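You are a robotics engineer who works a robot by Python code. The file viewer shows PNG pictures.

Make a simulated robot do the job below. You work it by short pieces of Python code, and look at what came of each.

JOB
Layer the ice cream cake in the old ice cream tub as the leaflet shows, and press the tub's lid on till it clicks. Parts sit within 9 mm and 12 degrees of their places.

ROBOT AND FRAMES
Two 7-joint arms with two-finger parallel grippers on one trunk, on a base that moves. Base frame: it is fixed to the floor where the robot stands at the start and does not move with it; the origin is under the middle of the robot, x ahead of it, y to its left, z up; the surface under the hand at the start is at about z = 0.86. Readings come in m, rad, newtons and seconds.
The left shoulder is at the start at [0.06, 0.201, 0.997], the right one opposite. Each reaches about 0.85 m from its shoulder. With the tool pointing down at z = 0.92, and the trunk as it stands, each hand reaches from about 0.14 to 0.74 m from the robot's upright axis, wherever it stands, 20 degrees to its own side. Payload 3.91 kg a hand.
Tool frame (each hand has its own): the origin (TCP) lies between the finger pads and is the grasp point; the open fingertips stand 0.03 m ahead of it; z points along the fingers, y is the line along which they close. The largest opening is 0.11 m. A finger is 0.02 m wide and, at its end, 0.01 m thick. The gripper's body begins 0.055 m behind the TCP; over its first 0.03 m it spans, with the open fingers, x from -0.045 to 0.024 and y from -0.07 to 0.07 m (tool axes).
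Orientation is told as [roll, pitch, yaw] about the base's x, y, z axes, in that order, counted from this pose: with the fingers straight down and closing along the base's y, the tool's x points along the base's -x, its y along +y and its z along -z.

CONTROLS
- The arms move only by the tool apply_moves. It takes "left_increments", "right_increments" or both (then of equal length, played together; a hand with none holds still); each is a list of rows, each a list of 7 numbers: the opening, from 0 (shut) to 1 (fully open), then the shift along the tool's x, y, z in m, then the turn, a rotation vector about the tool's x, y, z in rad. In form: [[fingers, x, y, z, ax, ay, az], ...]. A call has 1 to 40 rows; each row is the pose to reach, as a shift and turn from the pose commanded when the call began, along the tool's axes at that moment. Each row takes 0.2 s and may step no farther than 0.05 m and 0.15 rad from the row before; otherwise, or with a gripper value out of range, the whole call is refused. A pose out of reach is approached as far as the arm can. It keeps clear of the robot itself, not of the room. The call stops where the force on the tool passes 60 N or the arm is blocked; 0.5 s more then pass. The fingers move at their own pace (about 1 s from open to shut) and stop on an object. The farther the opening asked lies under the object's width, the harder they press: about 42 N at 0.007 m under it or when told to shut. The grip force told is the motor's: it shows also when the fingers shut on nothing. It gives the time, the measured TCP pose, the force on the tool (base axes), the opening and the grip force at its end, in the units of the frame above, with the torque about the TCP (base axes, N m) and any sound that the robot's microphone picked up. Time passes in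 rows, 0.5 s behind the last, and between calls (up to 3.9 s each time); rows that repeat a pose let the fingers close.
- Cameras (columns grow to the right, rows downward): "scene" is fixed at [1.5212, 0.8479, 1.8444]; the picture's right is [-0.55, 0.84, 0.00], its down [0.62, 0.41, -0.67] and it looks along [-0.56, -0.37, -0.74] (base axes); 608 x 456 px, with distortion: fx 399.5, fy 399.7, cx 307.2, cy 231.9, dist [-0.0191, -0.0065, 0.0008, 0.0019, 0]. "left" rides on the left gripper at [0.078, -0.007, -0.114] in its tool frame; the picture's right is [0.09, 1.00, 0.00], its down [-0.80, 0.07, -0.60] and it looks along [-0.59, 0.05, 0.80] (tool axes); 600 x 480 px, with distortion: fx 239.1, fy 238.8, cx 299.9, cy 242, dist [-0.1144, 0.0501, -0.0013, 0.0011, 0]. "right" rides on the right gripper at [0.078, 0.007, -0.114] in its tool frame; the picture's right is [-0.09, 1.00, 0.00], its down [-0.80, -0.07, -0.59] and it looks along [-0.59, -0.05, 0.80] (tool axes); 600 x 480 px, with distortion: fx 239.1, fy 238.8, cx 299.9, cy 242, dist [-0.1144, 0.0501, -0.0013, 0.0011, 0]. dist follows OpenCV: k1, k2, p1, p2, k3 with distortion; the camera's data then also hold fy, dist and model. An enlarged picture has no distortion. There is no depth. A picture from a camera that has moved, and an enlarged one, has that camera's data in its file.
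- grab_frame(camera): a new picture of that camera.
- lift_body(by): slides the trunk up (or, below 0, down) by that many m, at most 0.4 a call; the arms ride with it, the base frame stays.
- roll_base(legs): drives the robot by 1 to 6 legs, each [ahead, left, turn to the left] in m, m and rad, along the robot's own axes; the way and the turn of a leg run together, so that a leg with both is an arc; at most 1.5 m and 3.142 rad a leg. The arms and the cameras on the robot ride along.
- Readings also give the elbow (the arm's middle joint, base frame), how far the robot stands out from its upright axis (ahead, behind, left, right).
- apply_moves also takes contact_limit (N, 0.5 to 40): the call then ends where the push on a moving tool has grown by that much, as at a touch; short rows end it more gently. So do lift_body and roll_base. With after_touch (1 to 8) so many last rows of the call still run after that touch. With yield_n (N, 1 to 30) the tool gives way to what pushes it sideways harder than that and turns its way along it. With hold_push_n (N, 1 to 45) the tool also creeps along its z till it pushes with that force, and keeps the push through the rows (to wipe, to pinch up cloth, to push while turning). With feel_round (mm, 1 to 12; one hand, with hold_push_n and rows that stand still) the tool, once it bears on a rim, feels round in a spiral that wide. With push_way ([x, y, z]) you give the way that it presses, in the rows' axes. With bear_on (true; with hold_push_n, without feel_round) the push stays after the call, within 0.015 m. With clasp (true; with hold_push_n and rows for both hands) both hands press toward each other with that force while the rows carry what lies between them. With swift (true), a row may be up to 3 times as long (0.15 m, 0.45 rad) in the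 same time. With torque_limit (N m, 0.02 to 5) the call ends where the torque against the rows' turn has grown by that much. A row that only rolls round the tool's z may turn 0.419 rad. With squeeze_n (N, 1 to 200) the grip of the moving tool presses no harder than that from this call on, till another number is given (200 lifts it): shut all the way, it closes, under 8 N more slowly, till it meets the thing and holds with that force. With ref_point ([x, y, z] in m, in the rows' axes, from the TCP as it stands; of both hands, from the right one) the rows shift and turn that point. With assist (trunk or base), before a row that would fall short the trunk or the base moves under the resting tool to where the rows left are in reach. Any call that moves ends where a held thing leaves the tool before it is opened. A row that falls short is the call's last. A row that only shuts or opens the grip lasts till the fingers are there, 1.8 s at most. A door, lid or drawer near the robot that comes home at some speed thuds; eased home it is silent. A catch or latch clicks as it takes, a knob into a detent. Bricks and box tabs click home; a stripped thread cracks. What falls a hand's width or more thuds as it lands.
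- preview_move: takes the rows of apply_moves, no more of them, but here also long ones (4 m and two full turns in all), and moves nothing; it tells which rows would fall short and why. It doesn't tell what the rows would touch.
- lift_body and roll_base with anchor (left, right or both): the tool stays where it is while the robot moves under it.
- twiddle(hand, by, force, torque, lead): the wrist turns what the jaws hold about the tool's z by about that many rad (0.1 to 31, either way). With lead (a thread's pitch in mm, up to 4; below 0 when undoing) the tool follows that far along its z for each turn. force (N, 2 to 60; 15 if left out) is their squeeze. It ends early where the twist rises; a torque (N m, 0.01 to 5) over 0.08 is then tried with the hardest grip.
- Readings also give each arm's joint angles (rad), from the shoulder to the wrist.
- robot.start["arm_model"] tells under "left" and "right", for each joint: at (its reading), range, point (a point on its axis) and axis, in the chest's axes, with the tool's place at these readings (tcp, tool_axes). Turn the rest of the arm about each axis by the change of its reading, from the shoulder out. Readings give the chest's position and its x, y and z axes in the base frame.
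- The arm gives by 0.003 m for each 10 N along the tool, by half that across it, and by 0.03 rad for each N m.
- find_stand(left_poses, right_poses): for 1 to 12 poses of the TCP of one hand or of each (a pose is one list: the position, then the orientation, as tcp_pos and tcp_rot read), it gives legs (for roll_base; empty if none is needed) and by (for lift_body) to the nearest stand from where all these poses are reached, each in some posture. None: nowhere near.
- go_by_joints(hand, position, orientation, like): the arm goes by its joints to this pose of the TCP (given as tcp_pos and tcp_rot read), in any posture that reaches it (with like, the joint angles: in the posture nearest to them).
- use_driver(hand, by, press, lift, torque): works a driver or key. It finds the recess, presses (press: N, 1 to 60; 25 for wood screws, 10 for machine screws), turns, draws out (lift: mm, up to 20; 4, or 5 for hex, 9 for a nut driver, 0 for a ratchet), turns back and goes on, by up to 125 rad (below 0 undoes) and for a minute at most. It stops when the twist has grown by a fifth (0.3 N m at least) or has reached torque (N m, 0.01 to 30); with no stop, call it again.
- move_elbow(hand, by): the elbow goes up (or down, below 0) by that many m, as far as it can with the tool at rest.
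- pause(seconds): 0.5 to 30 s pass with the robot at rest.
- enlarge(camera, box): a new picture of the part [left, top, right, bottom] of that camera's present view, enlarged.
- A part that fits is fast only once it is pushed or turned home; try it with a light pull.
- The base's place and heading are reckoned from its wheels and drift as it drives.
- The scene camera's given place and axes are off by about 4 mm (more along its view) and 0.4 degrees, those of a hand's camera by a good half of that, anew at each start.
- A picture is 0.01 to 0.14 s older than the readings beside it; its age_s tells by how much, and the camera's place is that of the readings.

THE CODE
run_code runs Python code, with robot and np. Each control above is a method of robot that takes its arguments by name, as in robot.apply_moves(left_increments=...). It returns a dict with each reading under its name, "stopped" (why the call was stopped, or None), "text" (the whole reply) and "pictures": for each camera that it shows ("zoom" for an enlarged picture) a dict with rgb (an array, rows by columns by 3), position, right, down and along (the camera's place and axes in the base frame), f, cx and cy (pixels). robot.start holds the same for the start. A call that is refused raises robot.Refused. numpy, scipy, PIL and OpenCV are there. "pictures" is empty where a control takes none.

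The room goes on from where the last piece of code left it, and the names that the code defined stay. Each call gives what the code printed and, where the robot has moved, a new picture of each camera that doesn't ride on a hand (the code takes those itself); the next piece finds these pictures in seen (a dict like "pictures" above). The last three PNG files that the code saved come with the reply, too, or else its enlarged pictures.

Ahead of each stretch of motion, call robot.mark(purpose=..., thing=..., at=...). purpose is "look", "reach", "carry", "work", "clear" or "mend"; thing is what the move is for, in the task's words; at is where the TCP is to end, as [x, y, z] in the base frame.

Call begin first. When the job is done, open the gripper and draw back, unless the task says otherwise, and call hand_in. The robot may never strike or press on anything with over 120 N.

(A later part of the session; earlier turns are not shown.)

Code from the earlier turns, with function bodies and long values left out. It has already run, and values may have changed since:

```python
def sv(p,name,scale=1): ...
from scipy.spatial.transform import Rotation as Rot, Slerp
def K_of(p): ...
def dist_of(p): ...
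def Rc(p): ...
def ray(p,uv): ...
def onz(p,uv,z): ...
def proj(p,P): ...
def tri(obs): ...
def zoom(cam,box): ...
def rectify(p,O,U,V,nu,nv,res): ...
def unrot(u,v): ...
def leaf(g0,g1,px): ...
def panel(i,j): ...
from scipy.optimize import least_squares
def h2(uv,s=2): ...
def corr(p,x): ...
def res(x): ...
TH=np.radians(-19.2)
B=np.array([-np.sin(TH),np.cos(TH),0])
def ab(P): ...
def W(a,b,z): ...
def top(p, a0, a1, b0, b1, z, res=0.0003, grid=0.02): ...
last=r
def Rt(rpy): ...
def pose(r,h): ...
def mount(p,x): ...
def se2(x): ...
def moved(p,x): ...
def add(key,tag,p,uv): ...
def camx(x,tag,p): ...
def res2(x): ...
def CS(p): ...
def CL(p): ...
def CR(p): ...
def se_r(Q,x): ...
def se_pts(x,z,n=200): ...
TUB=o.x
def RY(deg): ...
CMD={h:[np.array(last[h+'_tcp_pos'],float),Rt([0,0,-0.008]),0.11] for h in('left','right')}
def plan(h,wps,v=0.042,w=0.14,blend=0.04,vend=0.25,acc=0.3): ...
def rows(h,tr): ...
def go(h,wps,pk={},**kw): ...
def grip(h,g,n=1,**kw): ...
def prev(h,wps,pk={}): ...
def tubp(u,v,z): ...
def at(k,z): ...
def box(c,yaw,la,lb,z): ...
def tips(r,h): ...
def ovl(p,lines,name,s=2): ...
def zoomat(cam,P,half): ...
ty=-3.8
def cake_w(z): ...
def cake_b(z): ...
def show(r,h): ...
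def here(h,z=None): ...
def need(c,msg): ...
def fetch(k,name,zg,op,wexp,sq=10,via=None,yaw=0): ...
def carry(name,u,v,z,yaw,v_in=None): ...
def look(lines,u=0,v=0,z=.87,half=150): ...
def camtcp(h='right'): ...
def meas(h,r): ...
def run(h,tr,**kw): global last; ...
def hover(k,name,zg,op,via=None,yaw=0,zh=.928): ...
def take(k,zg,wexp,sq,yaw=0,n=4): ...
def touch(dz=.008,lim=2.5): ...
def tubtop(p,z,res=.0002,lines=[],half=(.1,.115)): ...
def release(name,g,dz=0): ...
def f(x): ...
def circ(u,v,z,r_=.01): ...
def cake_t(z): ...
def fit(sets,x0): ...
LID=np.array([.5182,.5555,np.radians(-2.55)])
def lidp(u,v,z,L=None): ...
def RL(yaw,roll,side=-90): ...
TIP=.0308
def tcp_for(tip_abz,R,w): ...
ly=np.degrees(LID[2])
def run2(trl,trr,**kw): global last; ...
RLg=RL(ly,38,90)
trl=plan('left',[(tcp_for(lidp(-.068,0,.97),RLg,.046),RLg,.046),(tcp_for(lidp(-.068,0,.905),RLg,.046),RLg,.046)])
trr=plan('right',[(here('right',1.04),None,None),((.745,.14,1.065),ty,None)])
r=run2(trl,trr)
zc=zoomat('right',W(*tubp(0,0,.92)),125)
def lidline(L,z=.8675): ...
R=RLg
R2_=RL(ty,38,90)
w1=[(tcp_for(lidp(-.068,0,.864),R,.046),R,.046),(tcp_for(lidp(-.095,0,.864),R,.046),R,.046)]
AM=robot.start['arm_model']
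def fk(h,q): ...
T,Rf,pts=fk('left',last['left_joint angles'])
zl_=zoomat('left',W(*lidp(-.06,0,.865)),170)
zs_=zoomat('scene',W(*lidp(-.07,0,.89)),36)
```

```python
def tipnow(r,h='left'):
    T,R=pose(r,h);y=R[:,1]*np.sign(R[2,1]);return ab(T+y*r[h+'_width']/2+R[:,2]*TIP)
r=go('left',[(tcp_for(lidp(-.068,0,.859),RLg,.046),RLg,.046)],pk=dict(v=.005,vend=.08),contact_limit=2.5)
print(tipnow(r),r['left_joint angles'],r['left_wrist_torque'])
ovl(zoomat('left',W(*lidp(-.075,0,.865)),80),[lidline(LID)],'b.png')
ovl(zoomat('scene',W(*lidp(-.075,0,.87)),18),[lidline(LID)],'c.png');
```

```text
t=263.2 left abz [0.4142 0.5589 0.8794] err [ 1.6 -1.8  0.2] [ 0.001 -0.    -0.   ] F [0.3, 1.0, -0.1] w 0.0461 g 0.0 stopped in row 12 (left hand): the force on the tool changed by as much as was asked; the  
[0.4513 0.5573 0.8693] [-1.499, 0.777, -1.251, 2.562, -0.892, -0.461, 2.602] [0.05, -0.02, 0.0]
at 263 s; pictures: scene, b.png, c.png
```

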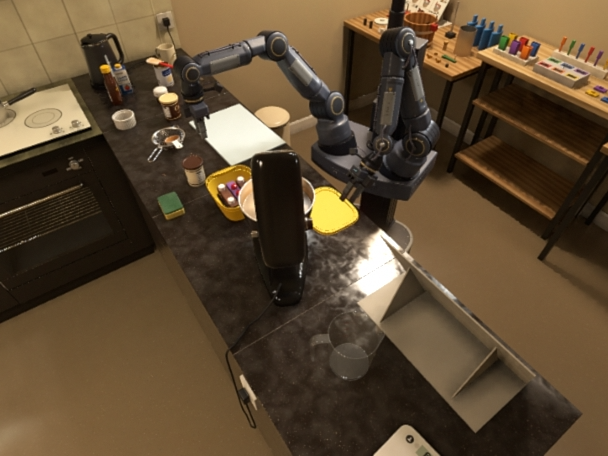

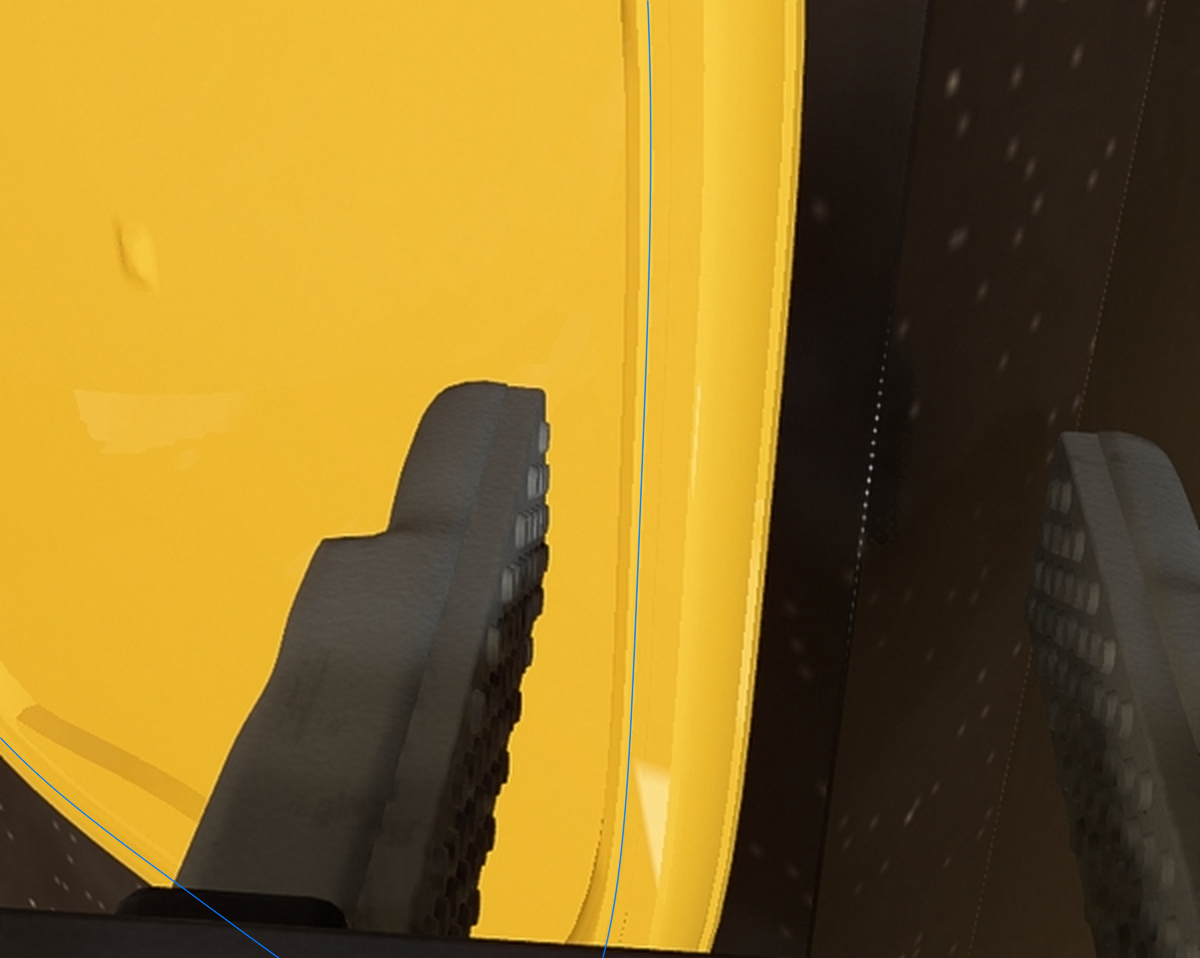

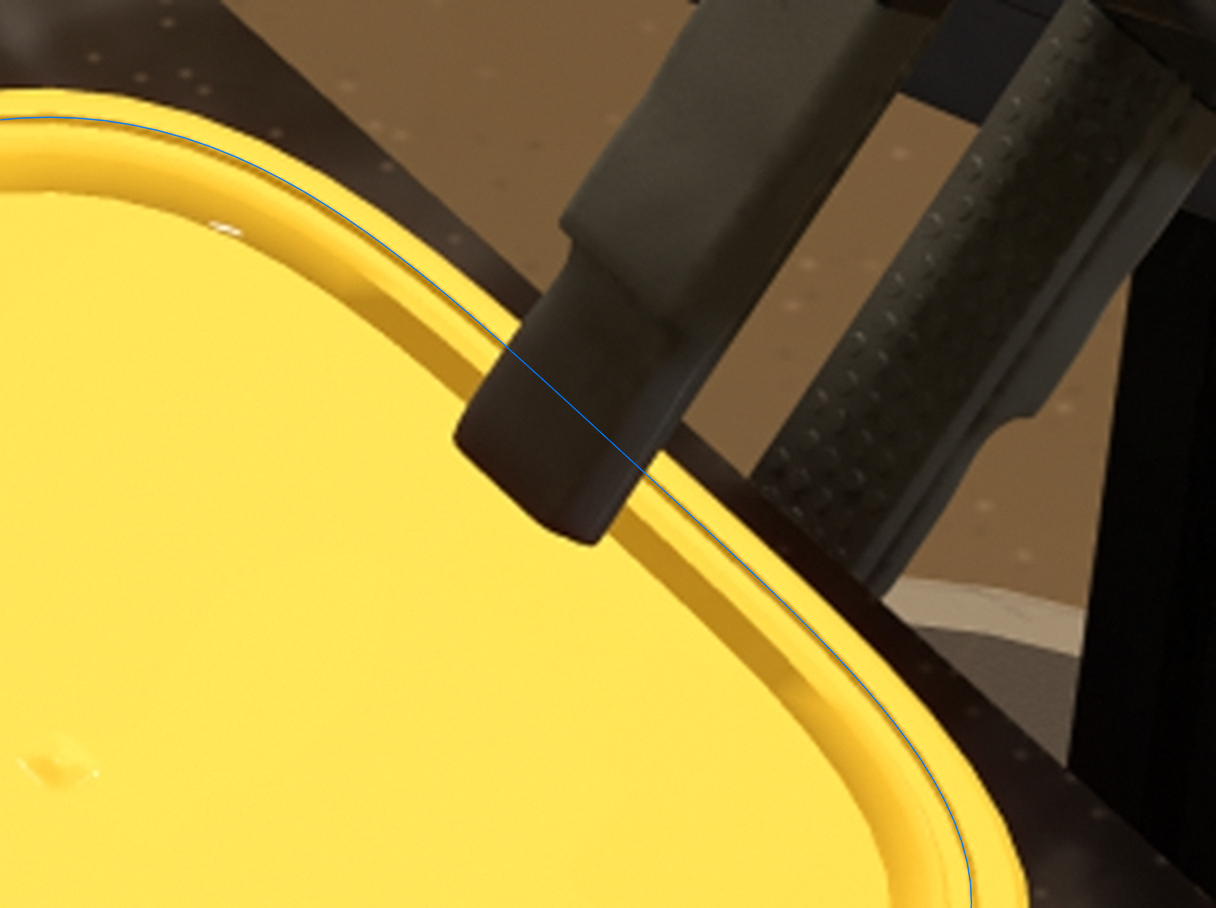

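```python
q=here('left');d=lidp(-.035,0,0)-lidp(0,0,0)
pr_=prev('left',[(q+d,None,None)],pk=dict(v=.006))
need('every row is in reach' in pr_['text'],'reach')
robot.mark(purpose='work',thing="tub's lid",at=W(*(q+d)).tolist())
tr=[tuple(CMD['left'])]*2+plan('left',[(q+d,None,None)],v=.006)
r=run('left',tr,hold_push_n=3,push_way=(CMD['left'][1].T@np.array([0,0,-1.])).tolist())
print(tipnow(r),r['left_joint angles'],r['left_wrist_torque'],r['chest position'])
LID2=LID.copy();LID2[:2]+=d[:2]
zl_=zoomat('left',W(*lidp(-.05,0,.865,LID2)),200);zs_=zoomat('scene',W(*lidp(-.02,0,.87,LID2)),38)
ovl(zl_,[lidline(LID2)],'b.png');ovl(zs_,[lidline(LID2)],'c.png');
```

```text
9 every row is in reach
t=265.5 left abz [0.3802 0.5602 0.8791] err [ 2.6 -2.1 -0.1] [-0.    -0.004  0.002] F [0.2, -0.7, 2.8] w 0.0462 g 1.2  ['left hand out of reach, approached as far as the arm can: row 11 (row 11: joint 4 at its end (1 is at the shoulder); short by 0.001 m and 0.0 rad)']
[0.4174 0.5586 0.8692] [-1.587, 0.754, -1.326, 2.667, -0.843, -0.49, 2.532] [-0.01, -0.11, 0.01] [0.2278, 0.3097, 0.9965]
at 266 s; pictures: scene, b.png, c.png
```

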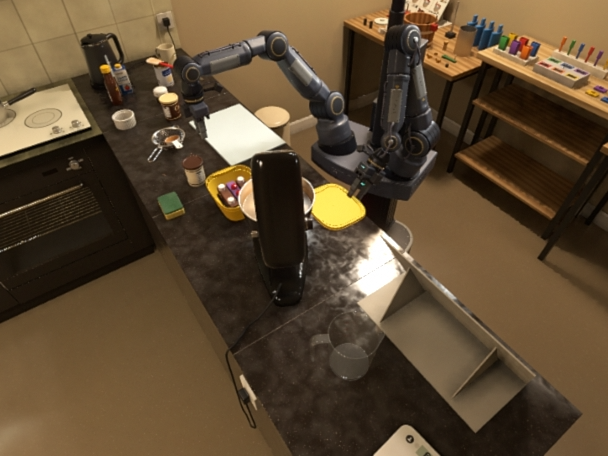

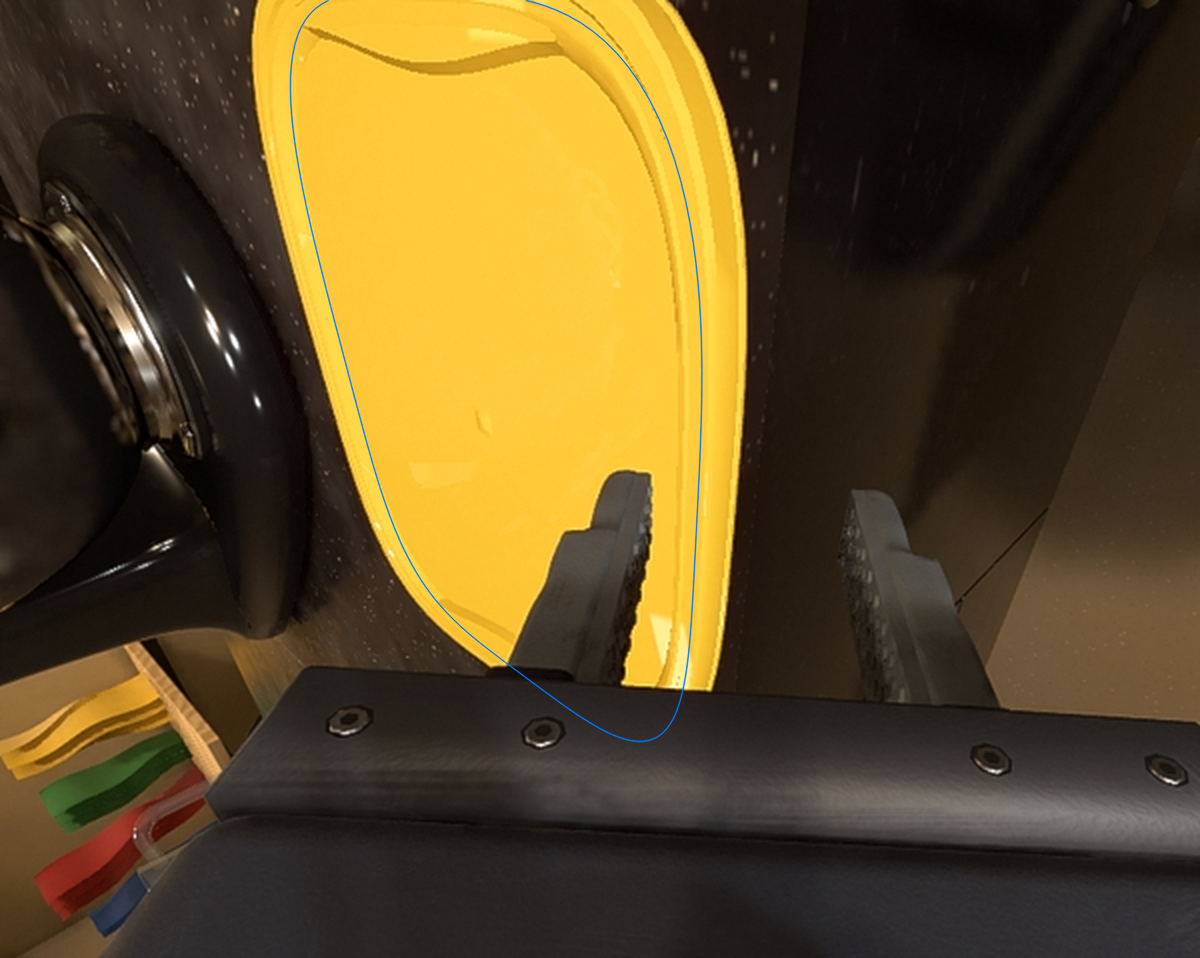

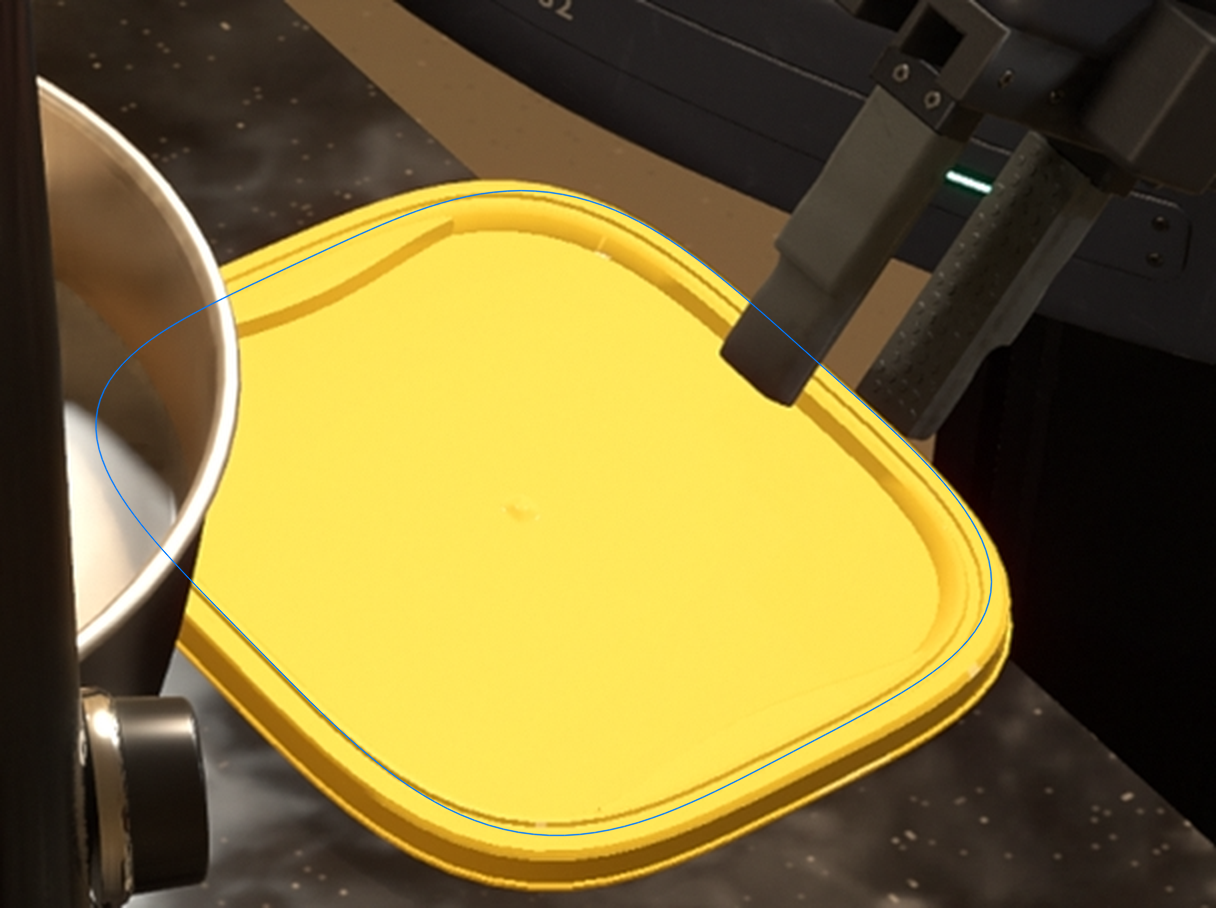

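```python
def RH(yaw,psi,tilt=0):
    Bv=Rot.from_euler('z',np.radians(yaw)).apply(B)
    return Rot.from_rotvec(np.radians(tilt)*Bv).as_matrix()@Rot.from_euler('z',-np.radians(psi)).as_matrix()@RL(yaw,90,90)
def tcp_corner(c_abz,R): return ab(W(*c_abz)-R[:,2]*TIP+R[:,0]*.01)   # the finger corner deepest over the lid (tool -x side)
def ik(h,P,R,q0):
    lo,hi=np.array(AM[h]['range']).T
    def f(q):
        T,Rf,_=fk(h,q);return np.r_[(T-P)*100,Rot.from_matrix(Rf@R.T).as_rotvec()*30,(q-q0)*.05,((q-(lo+hi)/2)/((hi-lo)/2))**7*.2]
    o=least_squares(f,np.clip(q0,lo+.01,hi-.01),bounds=(lo,hi));return o.x,np.abs(o.fun[:6]).max()
LID2[:2]=[.4853,.5567]
q0=np.array(last['left_joint angles'])
for psi in(40,50,60,70):
    print('psi',psi);q=q0
    for nm,c,R in(('pick',lidp(-.076,0,.864,LID2),RH(ly,psi)),('up',lidp(-.076,0,.97,LID2),RH(ly,psi)),('side',np.array([.45,.35,.98]),RH(ty,psi)),('tub',tubp(-.076,0,.96),RH(ty,psi,4))):
        q,e=ik('left',W(*tcp_corner(c,R)),R,q);pts=ab(fk('left',q)[2]);print(' ',nm,q.round(2),round(e,3),'elbow',pts[3].round(2),'wrist',pts[5].round(3),'cam',ab(W(*tcp_corner(c,R))+R@[.078,0,-.114]).round(3))
```

```text
psi 40
  pick [ 0.31  0.95 -0.37  2.43 -1.57 -1.56  1.19] 0.001 elbow [0.3  0.8  1.15] wrist [0.229 0.712 0.864] cam [0.243 0.593 0.864]
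  up [ 0.26  0.41 -0.29  2.57 -1.6  -1.38  1.58] 0.003 elbow [0.18 0.75 1.28] wrist [0.229 0.712 0.97 ] cam [0.243 0.593 0.97 ]
  side [-0.49  0.75  0.19  2.57 -0.38 -1.37  1.21] 0.002 elbow [0.3  0.63 1.27] wrist [0.273 0.506 0.98 ] cam [0.285 0.387 0.98 ]
  tub [-0.37  0.93  0.13  1.84 -0.72 -0.85  1.62] 0.0 elbow [0.35 0.64 1.22] wrist [0.491 0.505 0.973] cam [0.503 0.386 0.972]
psi 50
  pick [ 0.24  0.91 -0.42  2.32 -1.72 -1.56  1.36] 0.0 elbow [0.31 0.79 1.17] wrist [0.258 0.741 0.864] cam [0.251 0.622 0.864]
  up [ 0.22  0.43 -0.31  2.44 -1.78 -1.42  1.73] 0.001 elbow [0.19 0.75 1.27] wrist [0.258 0.741 0.97 ] cam [0.251 0.622 0.97 ]
  side [-0.43  0.69  0.07  2.51 -0.74 -1.25  1.39] 0.001 elbow [0.29 0.65 1.27] wrist [0.303 0.534 0.98 ] cam [0.293 0.415 0.98 ]
  tub [-0.38  0.95  0.02  1.74 -1.07 -0.92  1.93] 0.0 elbow [0.36 0.63 1.22] wrist [0.521 0.533 0.971] cam [0.512 0.414 0.971]
psi 60
  pick [ 0.2   0.9  -0.43  2.2  -1.87 -1.57  1.5 ] 0.0 elbow [0.31 0.78 1.18] wrist [0.292 0.765 0.864] cam [0.265 0.648 0.864]
  up [ 0.23  0.47 -0.27  2.3  -1.93 -1.47  1.85] 0.0 elbow [0.2  0.75 1.27] wrist [0.292 0.765 0.97 ] cam [0.265 0.648 0.97 ]
  side [-0.33  0.68  0.05  2.41 -1.08 -1.17  1.56] 0.001 elbow [0.29 0.67 1.27] wrist [0.337 0.557 0.98 ] cam [0.307 0.441 0.98 ]
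  tub [-0.34  0.99 -0.01  1.61 -1.37 -1.01  2.16] 0.0 elbow [0.37 0.64 1.2 ] wrist [0.555 0.556 0.969] cam [0.525 0.44  0.97 ]
psi 70
  pick [-2.   -1.07 -2.38  2.07 -2.7  -0.94  2.26] 0.002 elbow [0.12 0.91 1.06] wrist [0.329 0.782 0.864] cam [0.282 0.672 0.864]
  up [-1.93 -0.78 -2.14  2.17 -2.52 -1.01  2.42] 0.001 elbow [0.09 0.88 1.15] wrist [0.329 0.782 0.97 ] cam [0.282 0.672 0.97 ]
  side [-2.25 -1.41 -1.9   2.37 -2.86 -0.11  2.71] 4.232 elbow [0.22 0.89 0.96] wrist [0.346 0.609 0.961] cam [0.325 0.464 0.98 ]
  tub [-2.25 -1.47 -1.93  2.01 -2.86 -0.32  2.73] 13.903 elbow [0.22 0.89 0.94] wrist [0.436 0.663 0.924] cam [0.543 0.464 0.969]
at 266 s; pictures: none, as the robot has not moved
```

```python
PSI=50
RHg=RH(ly,PSI)
sl=Slerp([0,1],Rot.from_matrix([CMD['left'][1],RHg]))
def tcp_mid(m,R): return ab(W(*m)-R[:,2]*TIP)
CMD['left'][0]=W(.379,.5615,.8785)
Rm1=Rot.from_euler('z',-np.radians(12)).as_matrix()@RL(ly,38,90)
Rm2=Rot.from_euler('z',-np.radians(40)).as_matrix()@RL(ly,55,90)
pre=tcp_corner(lidp(-.096,.0,.864,LID2),RHg)
wps=[(tcp_mid((.399,.562,.864),Rm1),Rm1,.046),(tcp_mid((.386,.566,.866),Rm2),Rm2,.046),(pre,RHg,.046)]
tr=plan('left',wps,blend=.004,w=.12)
q=q0
for p,R,g in tr:
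    pts=np.array([p+R@[x,s_*y,z] for x in(-.01,.01) for s_ in(-1,1) for y in(.023,.033) for z in np.linspace(-.055,TIP,30)])
    Q=ab(pts);dr=se_r(Q,[*LID2,.088,.104,3.8]);dz=np.abs(Q[:,2]-.8637)-.005
    cl=np.hypot(np.maximum(dr,0),np.maximum(dz,0)).min()
    cc=np.hypot(np.maximum(.4205-Q[:,0],0),np.maximum(Q[:,2]-.859,0)).min()
    wr=ab(p-R[:,2]*.205)
    print(round(cl*1000),round(cc*1000),'wrist',wr,round(np.linalg.norm(wr-[.1044,.5778,.9968]),3),'cam',ab(p+R@[.078,0,-.114]))
print(robot.preview_move(left_increments=rows('left',tr))['text'])
R2_=RH(ty,PSI,4)
prev('left',wps+[(tcp_corner(lidp(-.076,0,.864,LID2),RHg),RHg,None),(tcp_corner(lidp(-.076,0,.96,LID2),RHg),RHg,None),(tcp_corner((.46,.335,.985),RHg),RHg,None),(tcp_corner(tubp(-.072,0,.985),R2_),R2_,None),(tcp_corner(tubp(-.072,0,.955),R2_),R2_,None)],pk=dict(blend=.004));
```

```text
1 11 wrist [0.2533 0.5716 1.0414] 0.156 cam [0.3035 0.4896 0.9697]
4 14 wrist [0.2547 0.5814 1.0444] 0.158 cam [0.2994 0.4964 0.9727]
8 18 wrist [0.2574 0.5966 1.0484] 0.163 cam [0.2933 0.5075 0.9767]
11 21 wrist [0.2519 0.6167 1.0419] 0.159 cam [0.2817 0.5224 0.9742]
12 23 wrist [0.2465 0.6376 1.0323] 0.158 cam [0.2701 0.5386 0.9689]
13 25 wrist [0.2434 0.6583 1.022 ] 0.163 cam [0.2602 0.5554 0.9628]
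15 28 wrist [0.2425 0.6786 1.0113] 0.172 cam [0.2519 0.5728 0.9559]
16 31 wrist [0.2434 0.697  0.9985] 0.183 cam [0.2457 0.5888 0.9472]
17 33 wrist [0.2379 0.7101 0.9754] 0.189 cam [0.2402 0.5978 0.9336]
17 34 wrist [0.2347 0.7207 0.9503] 0.199 cam [0.2362 0.6052 0.9183]
18 33 wrist [0.2335 0.7296 0.9242] 0.212 cam [0.2334 0.6118 0.9022]
19 32 wrist [0.2341 0.736  0.8995] 0.227 cam [0.2319 0.6169 0.8867]
19 31 wrist [0.2358 0.7396 0.881 ] 0.238 cam [0.2314 0.62   0.8749]
19 31 wrist [0.2373 0.7414 0.8691] 0.246 cam [0.2314 0.6217 0.8673]
19 31 wrist [0.2381 0.7421 0.864 ] 0.25 cam [0.2315 0.6224 0.864 ]
every row is in reach
28 every row is in reach
at 266 s; pictures: scene
```

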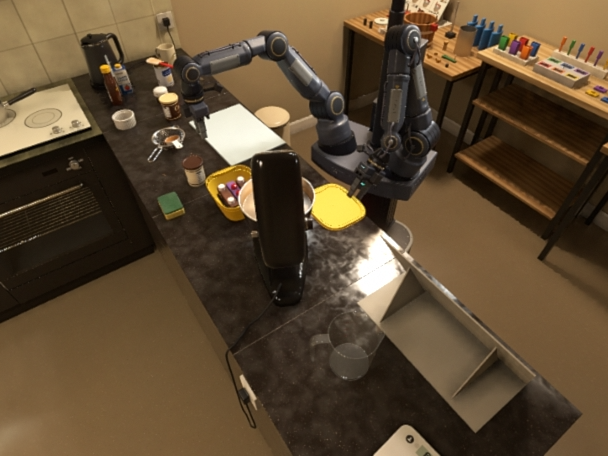

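```python
Rm1=Rot.from_euler('z',-np.radians(14)).as_matrix()@RL(ly,36,90)
Rm2=Rot.from_euler('z',-np.radians(47)).as_matrix()@RL(ly,50,90)
pre=tcp_corner(lidp(-.094,.0,.864,LID2),RHg)
wps=[(tcp_mid((.399,.562,.865),Rm1),Rm1,.046),(tcp_mid((.387,.566,.866),Rm2),Rm2,.046),(pre,RHg,.036)]
tr=plan('left',wps,blend=.004,w=.115)
t_=robot.preview_move(left_increments=rows('left',tr))['text'];print(t_);need('every row' in t_,'reach')
robot.mark(purpose='reach',thing="tub's lid",at=W(*tcp_corner(lidp(-.076,0,.864,LID2),RHg)).tolist())
r=run('left',tr);print(r['left_joint angles'],ab(fk('left',r['left_joint angles'])[2])[[3,5]])
zl_=zoomat('left',W(*lidp(-.06,0,.865,LID2)),130);zs_=zoomat('scene',W(*lidp(-.02,0,.87,LID2)),40)
ovl(zl_,[lidline(LID2)]+tips(r,'left'),'b.png');ovl(zs_,[lidline(LID2)]+tips(r,'left'),'c.png');
```

```text
every row is in reach
t=269.7 left abz [0.3656 0.579  0.8629] err [ 0.9 -0.3 -1.1] [-0.001 -0.     0.004] F [-1.2, -0.5, 0.2] w 0.0357 g 0.1  
[0.134, 0.986, -0.607, 2.354, -1.731, -1.719, 1.272] [[0.3388 0.7621 1.1586]
 [0.2401 0.7427 0.8632]]
at 270 s; pictures: scene, b.png, c.png
```

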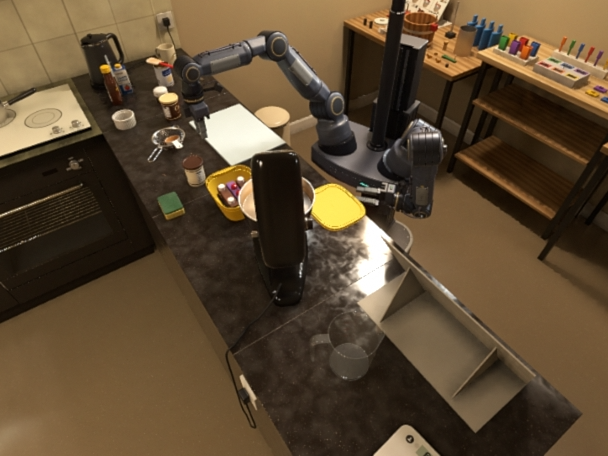

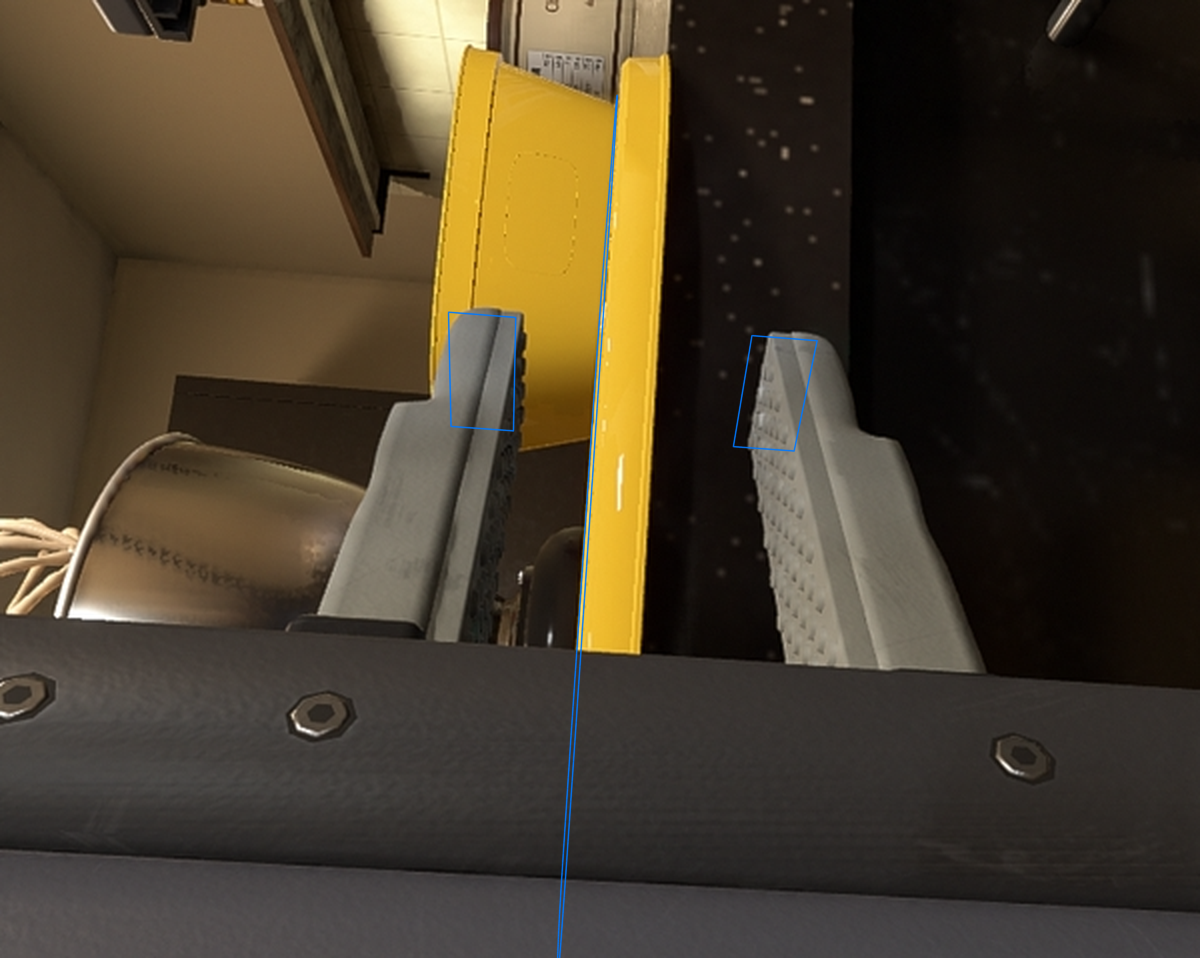

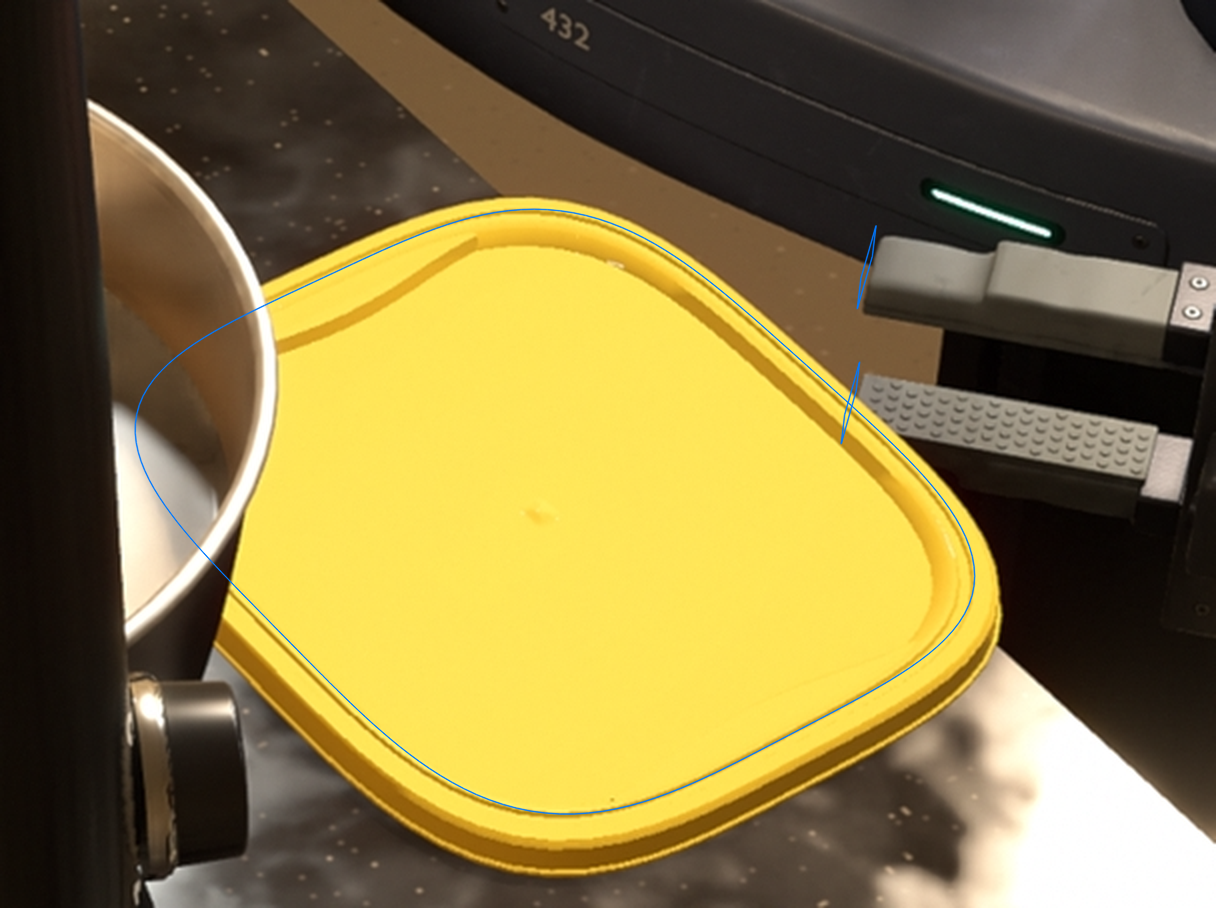

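```python
q=here('left')+lidp(.020,0,.0025)-lidp(0,0,0)
tr=plan('left',[(q,None,None)],vend=.15)
r=run('left',tr+[tr[-1]]+[(tr[-1][0],tr[-1][1],0.0)]*5,squeeze_n=20)
print(r['left_wrist_torque'])
zl_=zoomat('left',W(*lidp(-.06,0,.865,LID2)),130);zs_=zoomat('scene',W(*lidp(-.02,0,.87,LID2)),40)
ovl(zl_,[lidline(LID2)]+tips(r,'left'),'b.png');ovl(zs_,[lidline(LID2)]+tips(r,'left'),'c.png');
```

```text
t=273.4 left abz [0.3839 0.5791 0.8663] err [-0.9  0.8  0.1] [-0.002  0.005  0.003] F [0.14, 0.07, -0.05] w 0.0085 g 26.5  
[0.01, -0.07, 0.05]
at 273 s; pictures: scene, b.png, c.png
```

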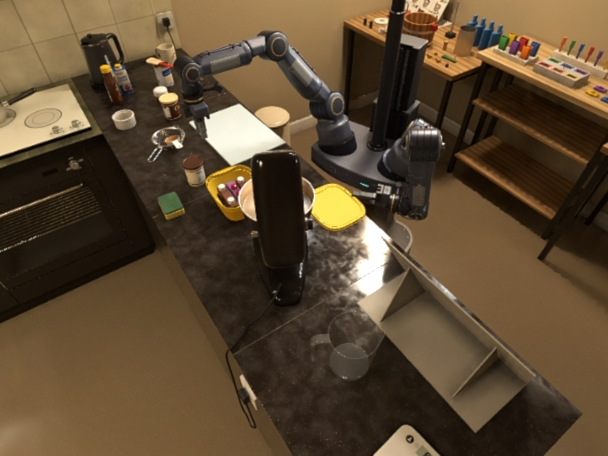

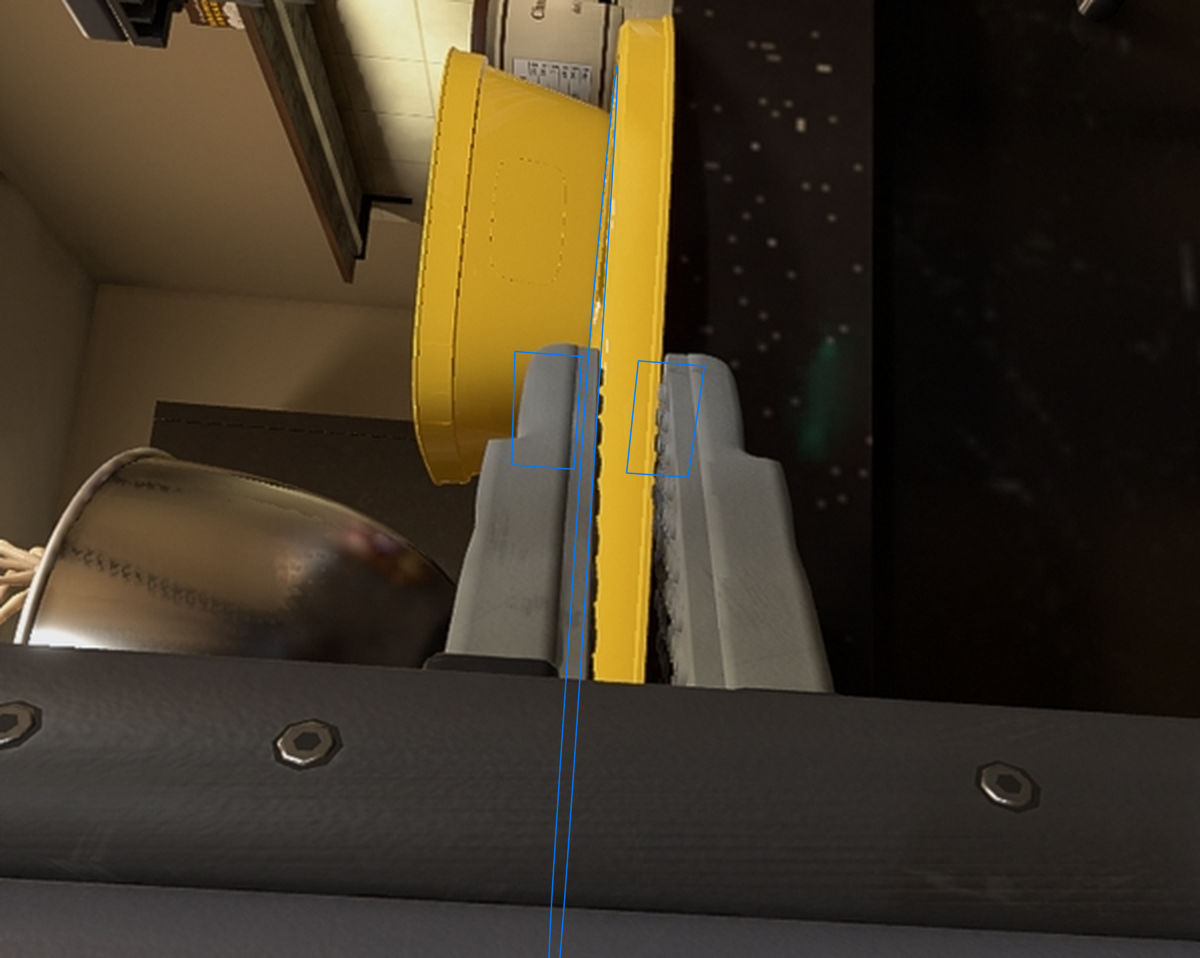

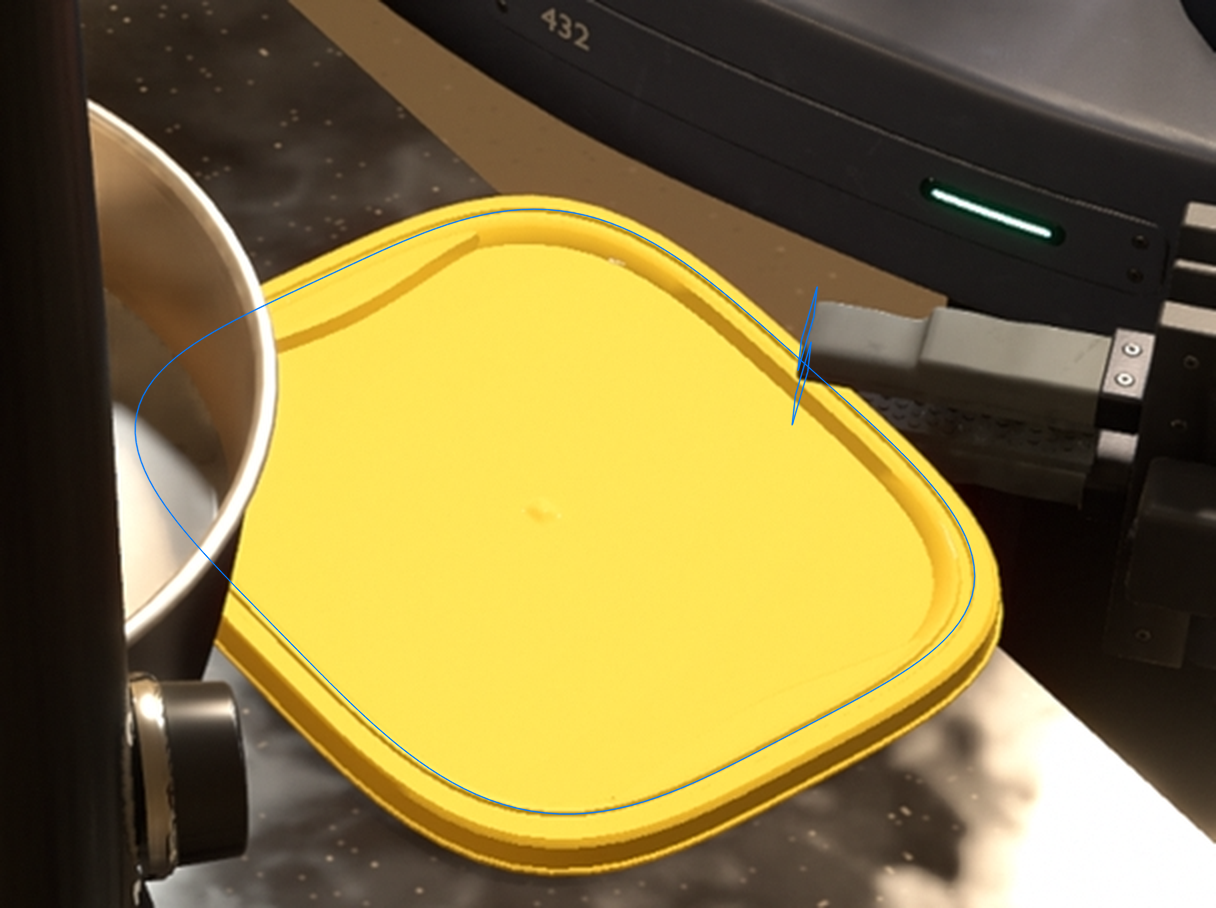

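```python
def Rlid(yaw,tilt=0,roll=0):
    return Rot.from_euler('z',TH+np.radians(yaw)).as_matrix()@Rot.from_euler('y',np.radians(tilt)).as_matrix()@Rot.from_euler('x',np.radians(roll)).as_matrix()
c0=W(.4856,.5567,.8592);Rl0=Rlid(ly)
G_p=Rl0.T@(CMD['left'][0]-c0);G_R=Rl0.T@CMD['left'][1];print(G_p)
def hold(c,yaw,tilt=0,roll=0):
    R=Rlid(yaw,tilt,roll);return (ab(W(*c)+R@G_p),R@G_R,None)
robot.mark(purpose='carry',thing="tub's lid",at=W(*hold(tubp(0,0,.947),ty,4)[0]).tolist())
wps=[hold((.4856,.5567,.96),ly),hold((.515,.41,.99),ty),hold((.56,.352,.99),ty)]
tr=plan('left',wps,v=.035,blend=.05)
t_=robot.preview_move(left_increments=rows('left',tr))['text'];print(t_);need('every row' in t_,'reach')
r=run('left',tr);print(r['left_joint angles'],r['left_wrist_torque'])
def lidlines(c,yaw,tilt=0,roll=0):
    R=Rlid(yaw,tilt,roll);t=np.linspace(0,2*np.pi,160);out=[]
    for ha,hb,z in((.0803,.0952,.0085),(.0885,.104,0.0)):
        u,v=np.cos(t),np.sin(t);m=(np.abs(u/ha)**3.8+np.abs(v/hb)**3.8)**(1/3.8)
        out.append(W(*c)+np.c_[u/m,v/m,np.full(len(t),z)]@R.T)
    return out
ln=lidlines((.56,.352,.99),ty)+[se_pts(TUB,TUB[6])]
ovl(zoomat('left',W(.56,.352,.98),130),ln,'a.png');ovl(zoomat('right',W(.66,.34,.97),170),ln,'b.png');ovl(zoomat('scene',W(.62,.352,.98),62),ln,'c.png');
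```

```text
[-0.1018  0.0172  0.007 ]
every row is in reach
t=276.3 left abz [0.4594 0.375  0.9954] err [-0.2 -0.9 -1.6] [ 0.     0.002 -0.002] F [-0.2, 0.0, -0.6] w 0.0085 g 25.8  
[-0.686, 0.651, -0.258, 2.405, -0.822, -1.278, 1.653] [-0.03, 0.03, 0.0]
at 276 s; pictures: scene, a.png, b.png, c.png
```

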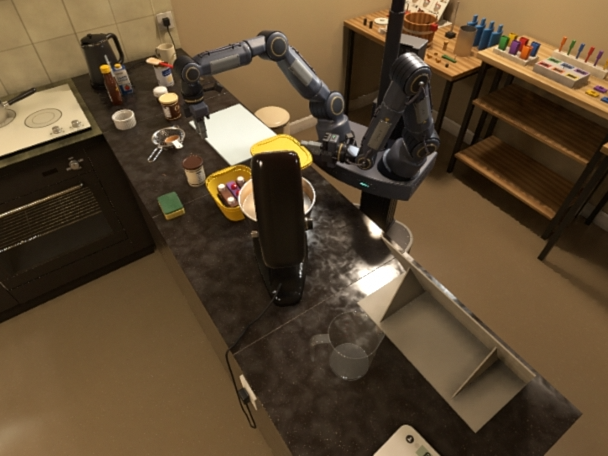

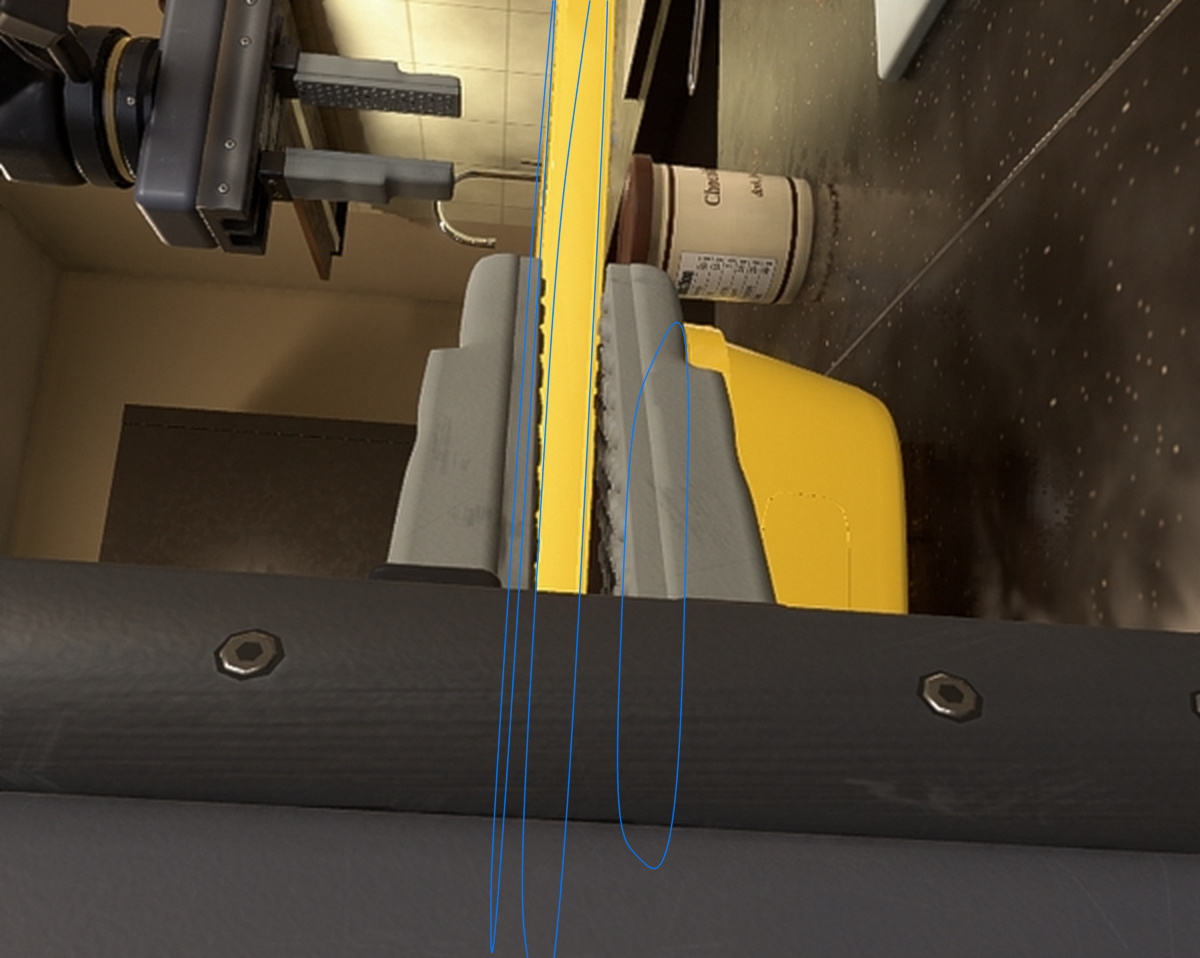

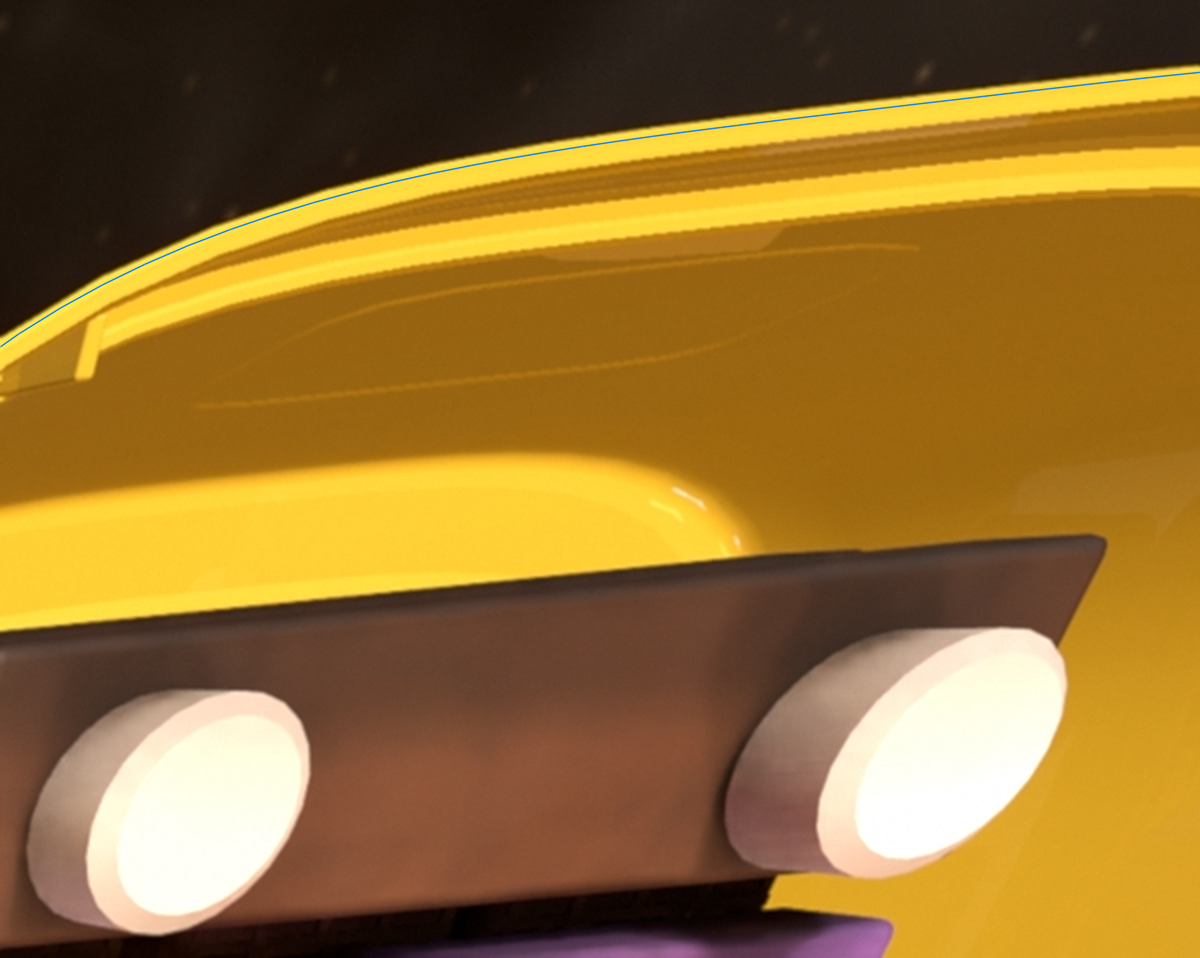

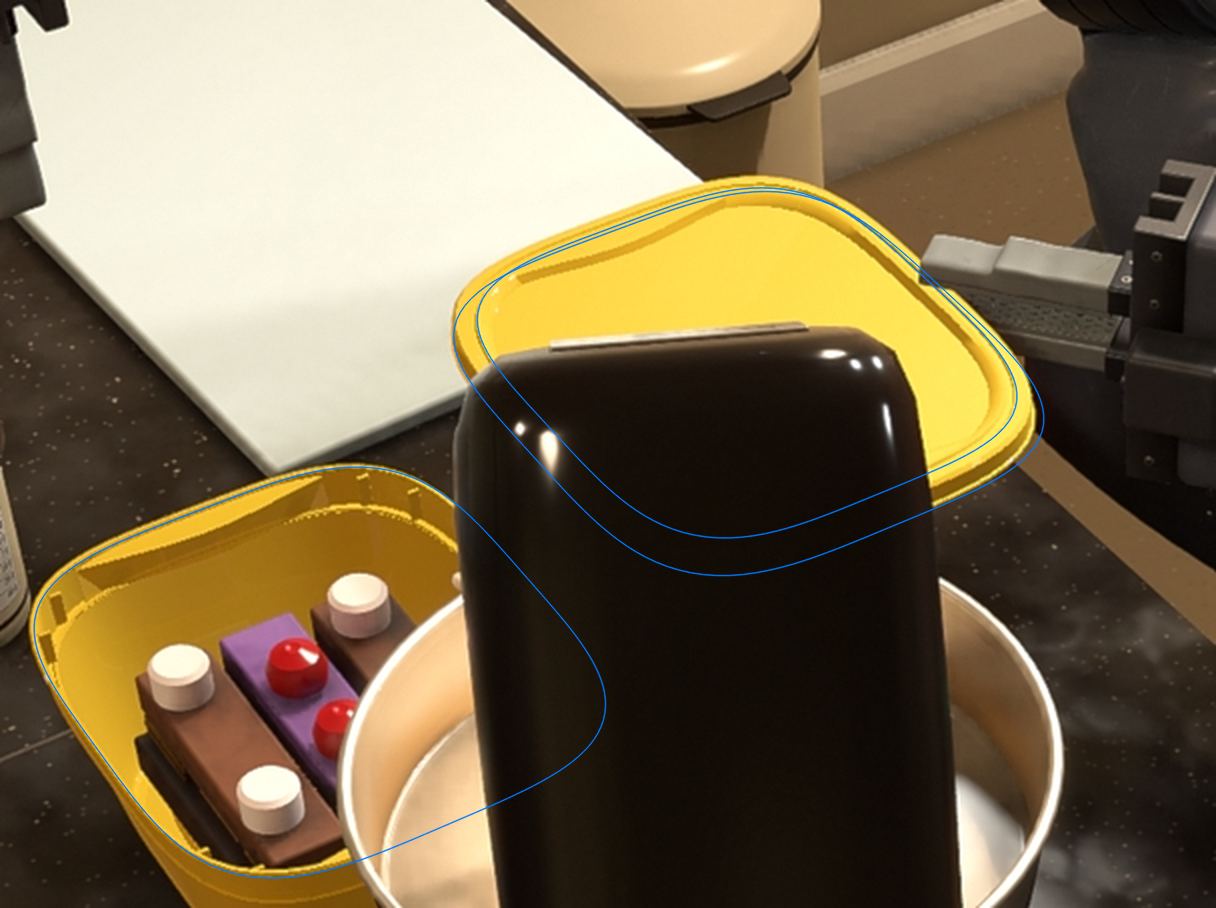

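```python
LC=tubp(0,0,.957);LT=3.5
tr=plan('left',[hold(tubp(-.02,0,.975),ty,LT),hold(LC,ty,LT)],v=.035,blend=.02)
t_=robot.preview_move(left_increments=rows('left',tr))['text'];print(t_);need('every row' in t_,'reach')
r=run('left',tr);print(r['left_joint angles'])
def lidlook(ln):
    global zl_,zr_,zs_
    zl_=CL(zoom('left',[200,90,420,275]));zr_=zoomat('right',W(*tubp(-.02,-.02,.95)),150);zs_=zoomat('scene',W(*tubp(0,0,.93)),42)
    ovl(zl_,ln,'a.png');ovl(zr_,ln,'b.png');ovl(zs_,ln,'c.png')
lidlook(lidlines(LC,ty,LT)+[se_pts(TUB,TUB[6])])
```

```text
every row is in reach
t=278.7 left abz [0.6441 0.3674 0.9708] err [ 0.3 -0.5  0.6] [-0.001 -0.002 -0.003] F [1.1, 0.0, -0.3] w 0.0085 g 26.5  
[-0.586, 0.949, -0.257, 1.744, -0.995, -1.072, 2.044]
at 279 s; pictures: scene, a.png, b.png, c.png
```

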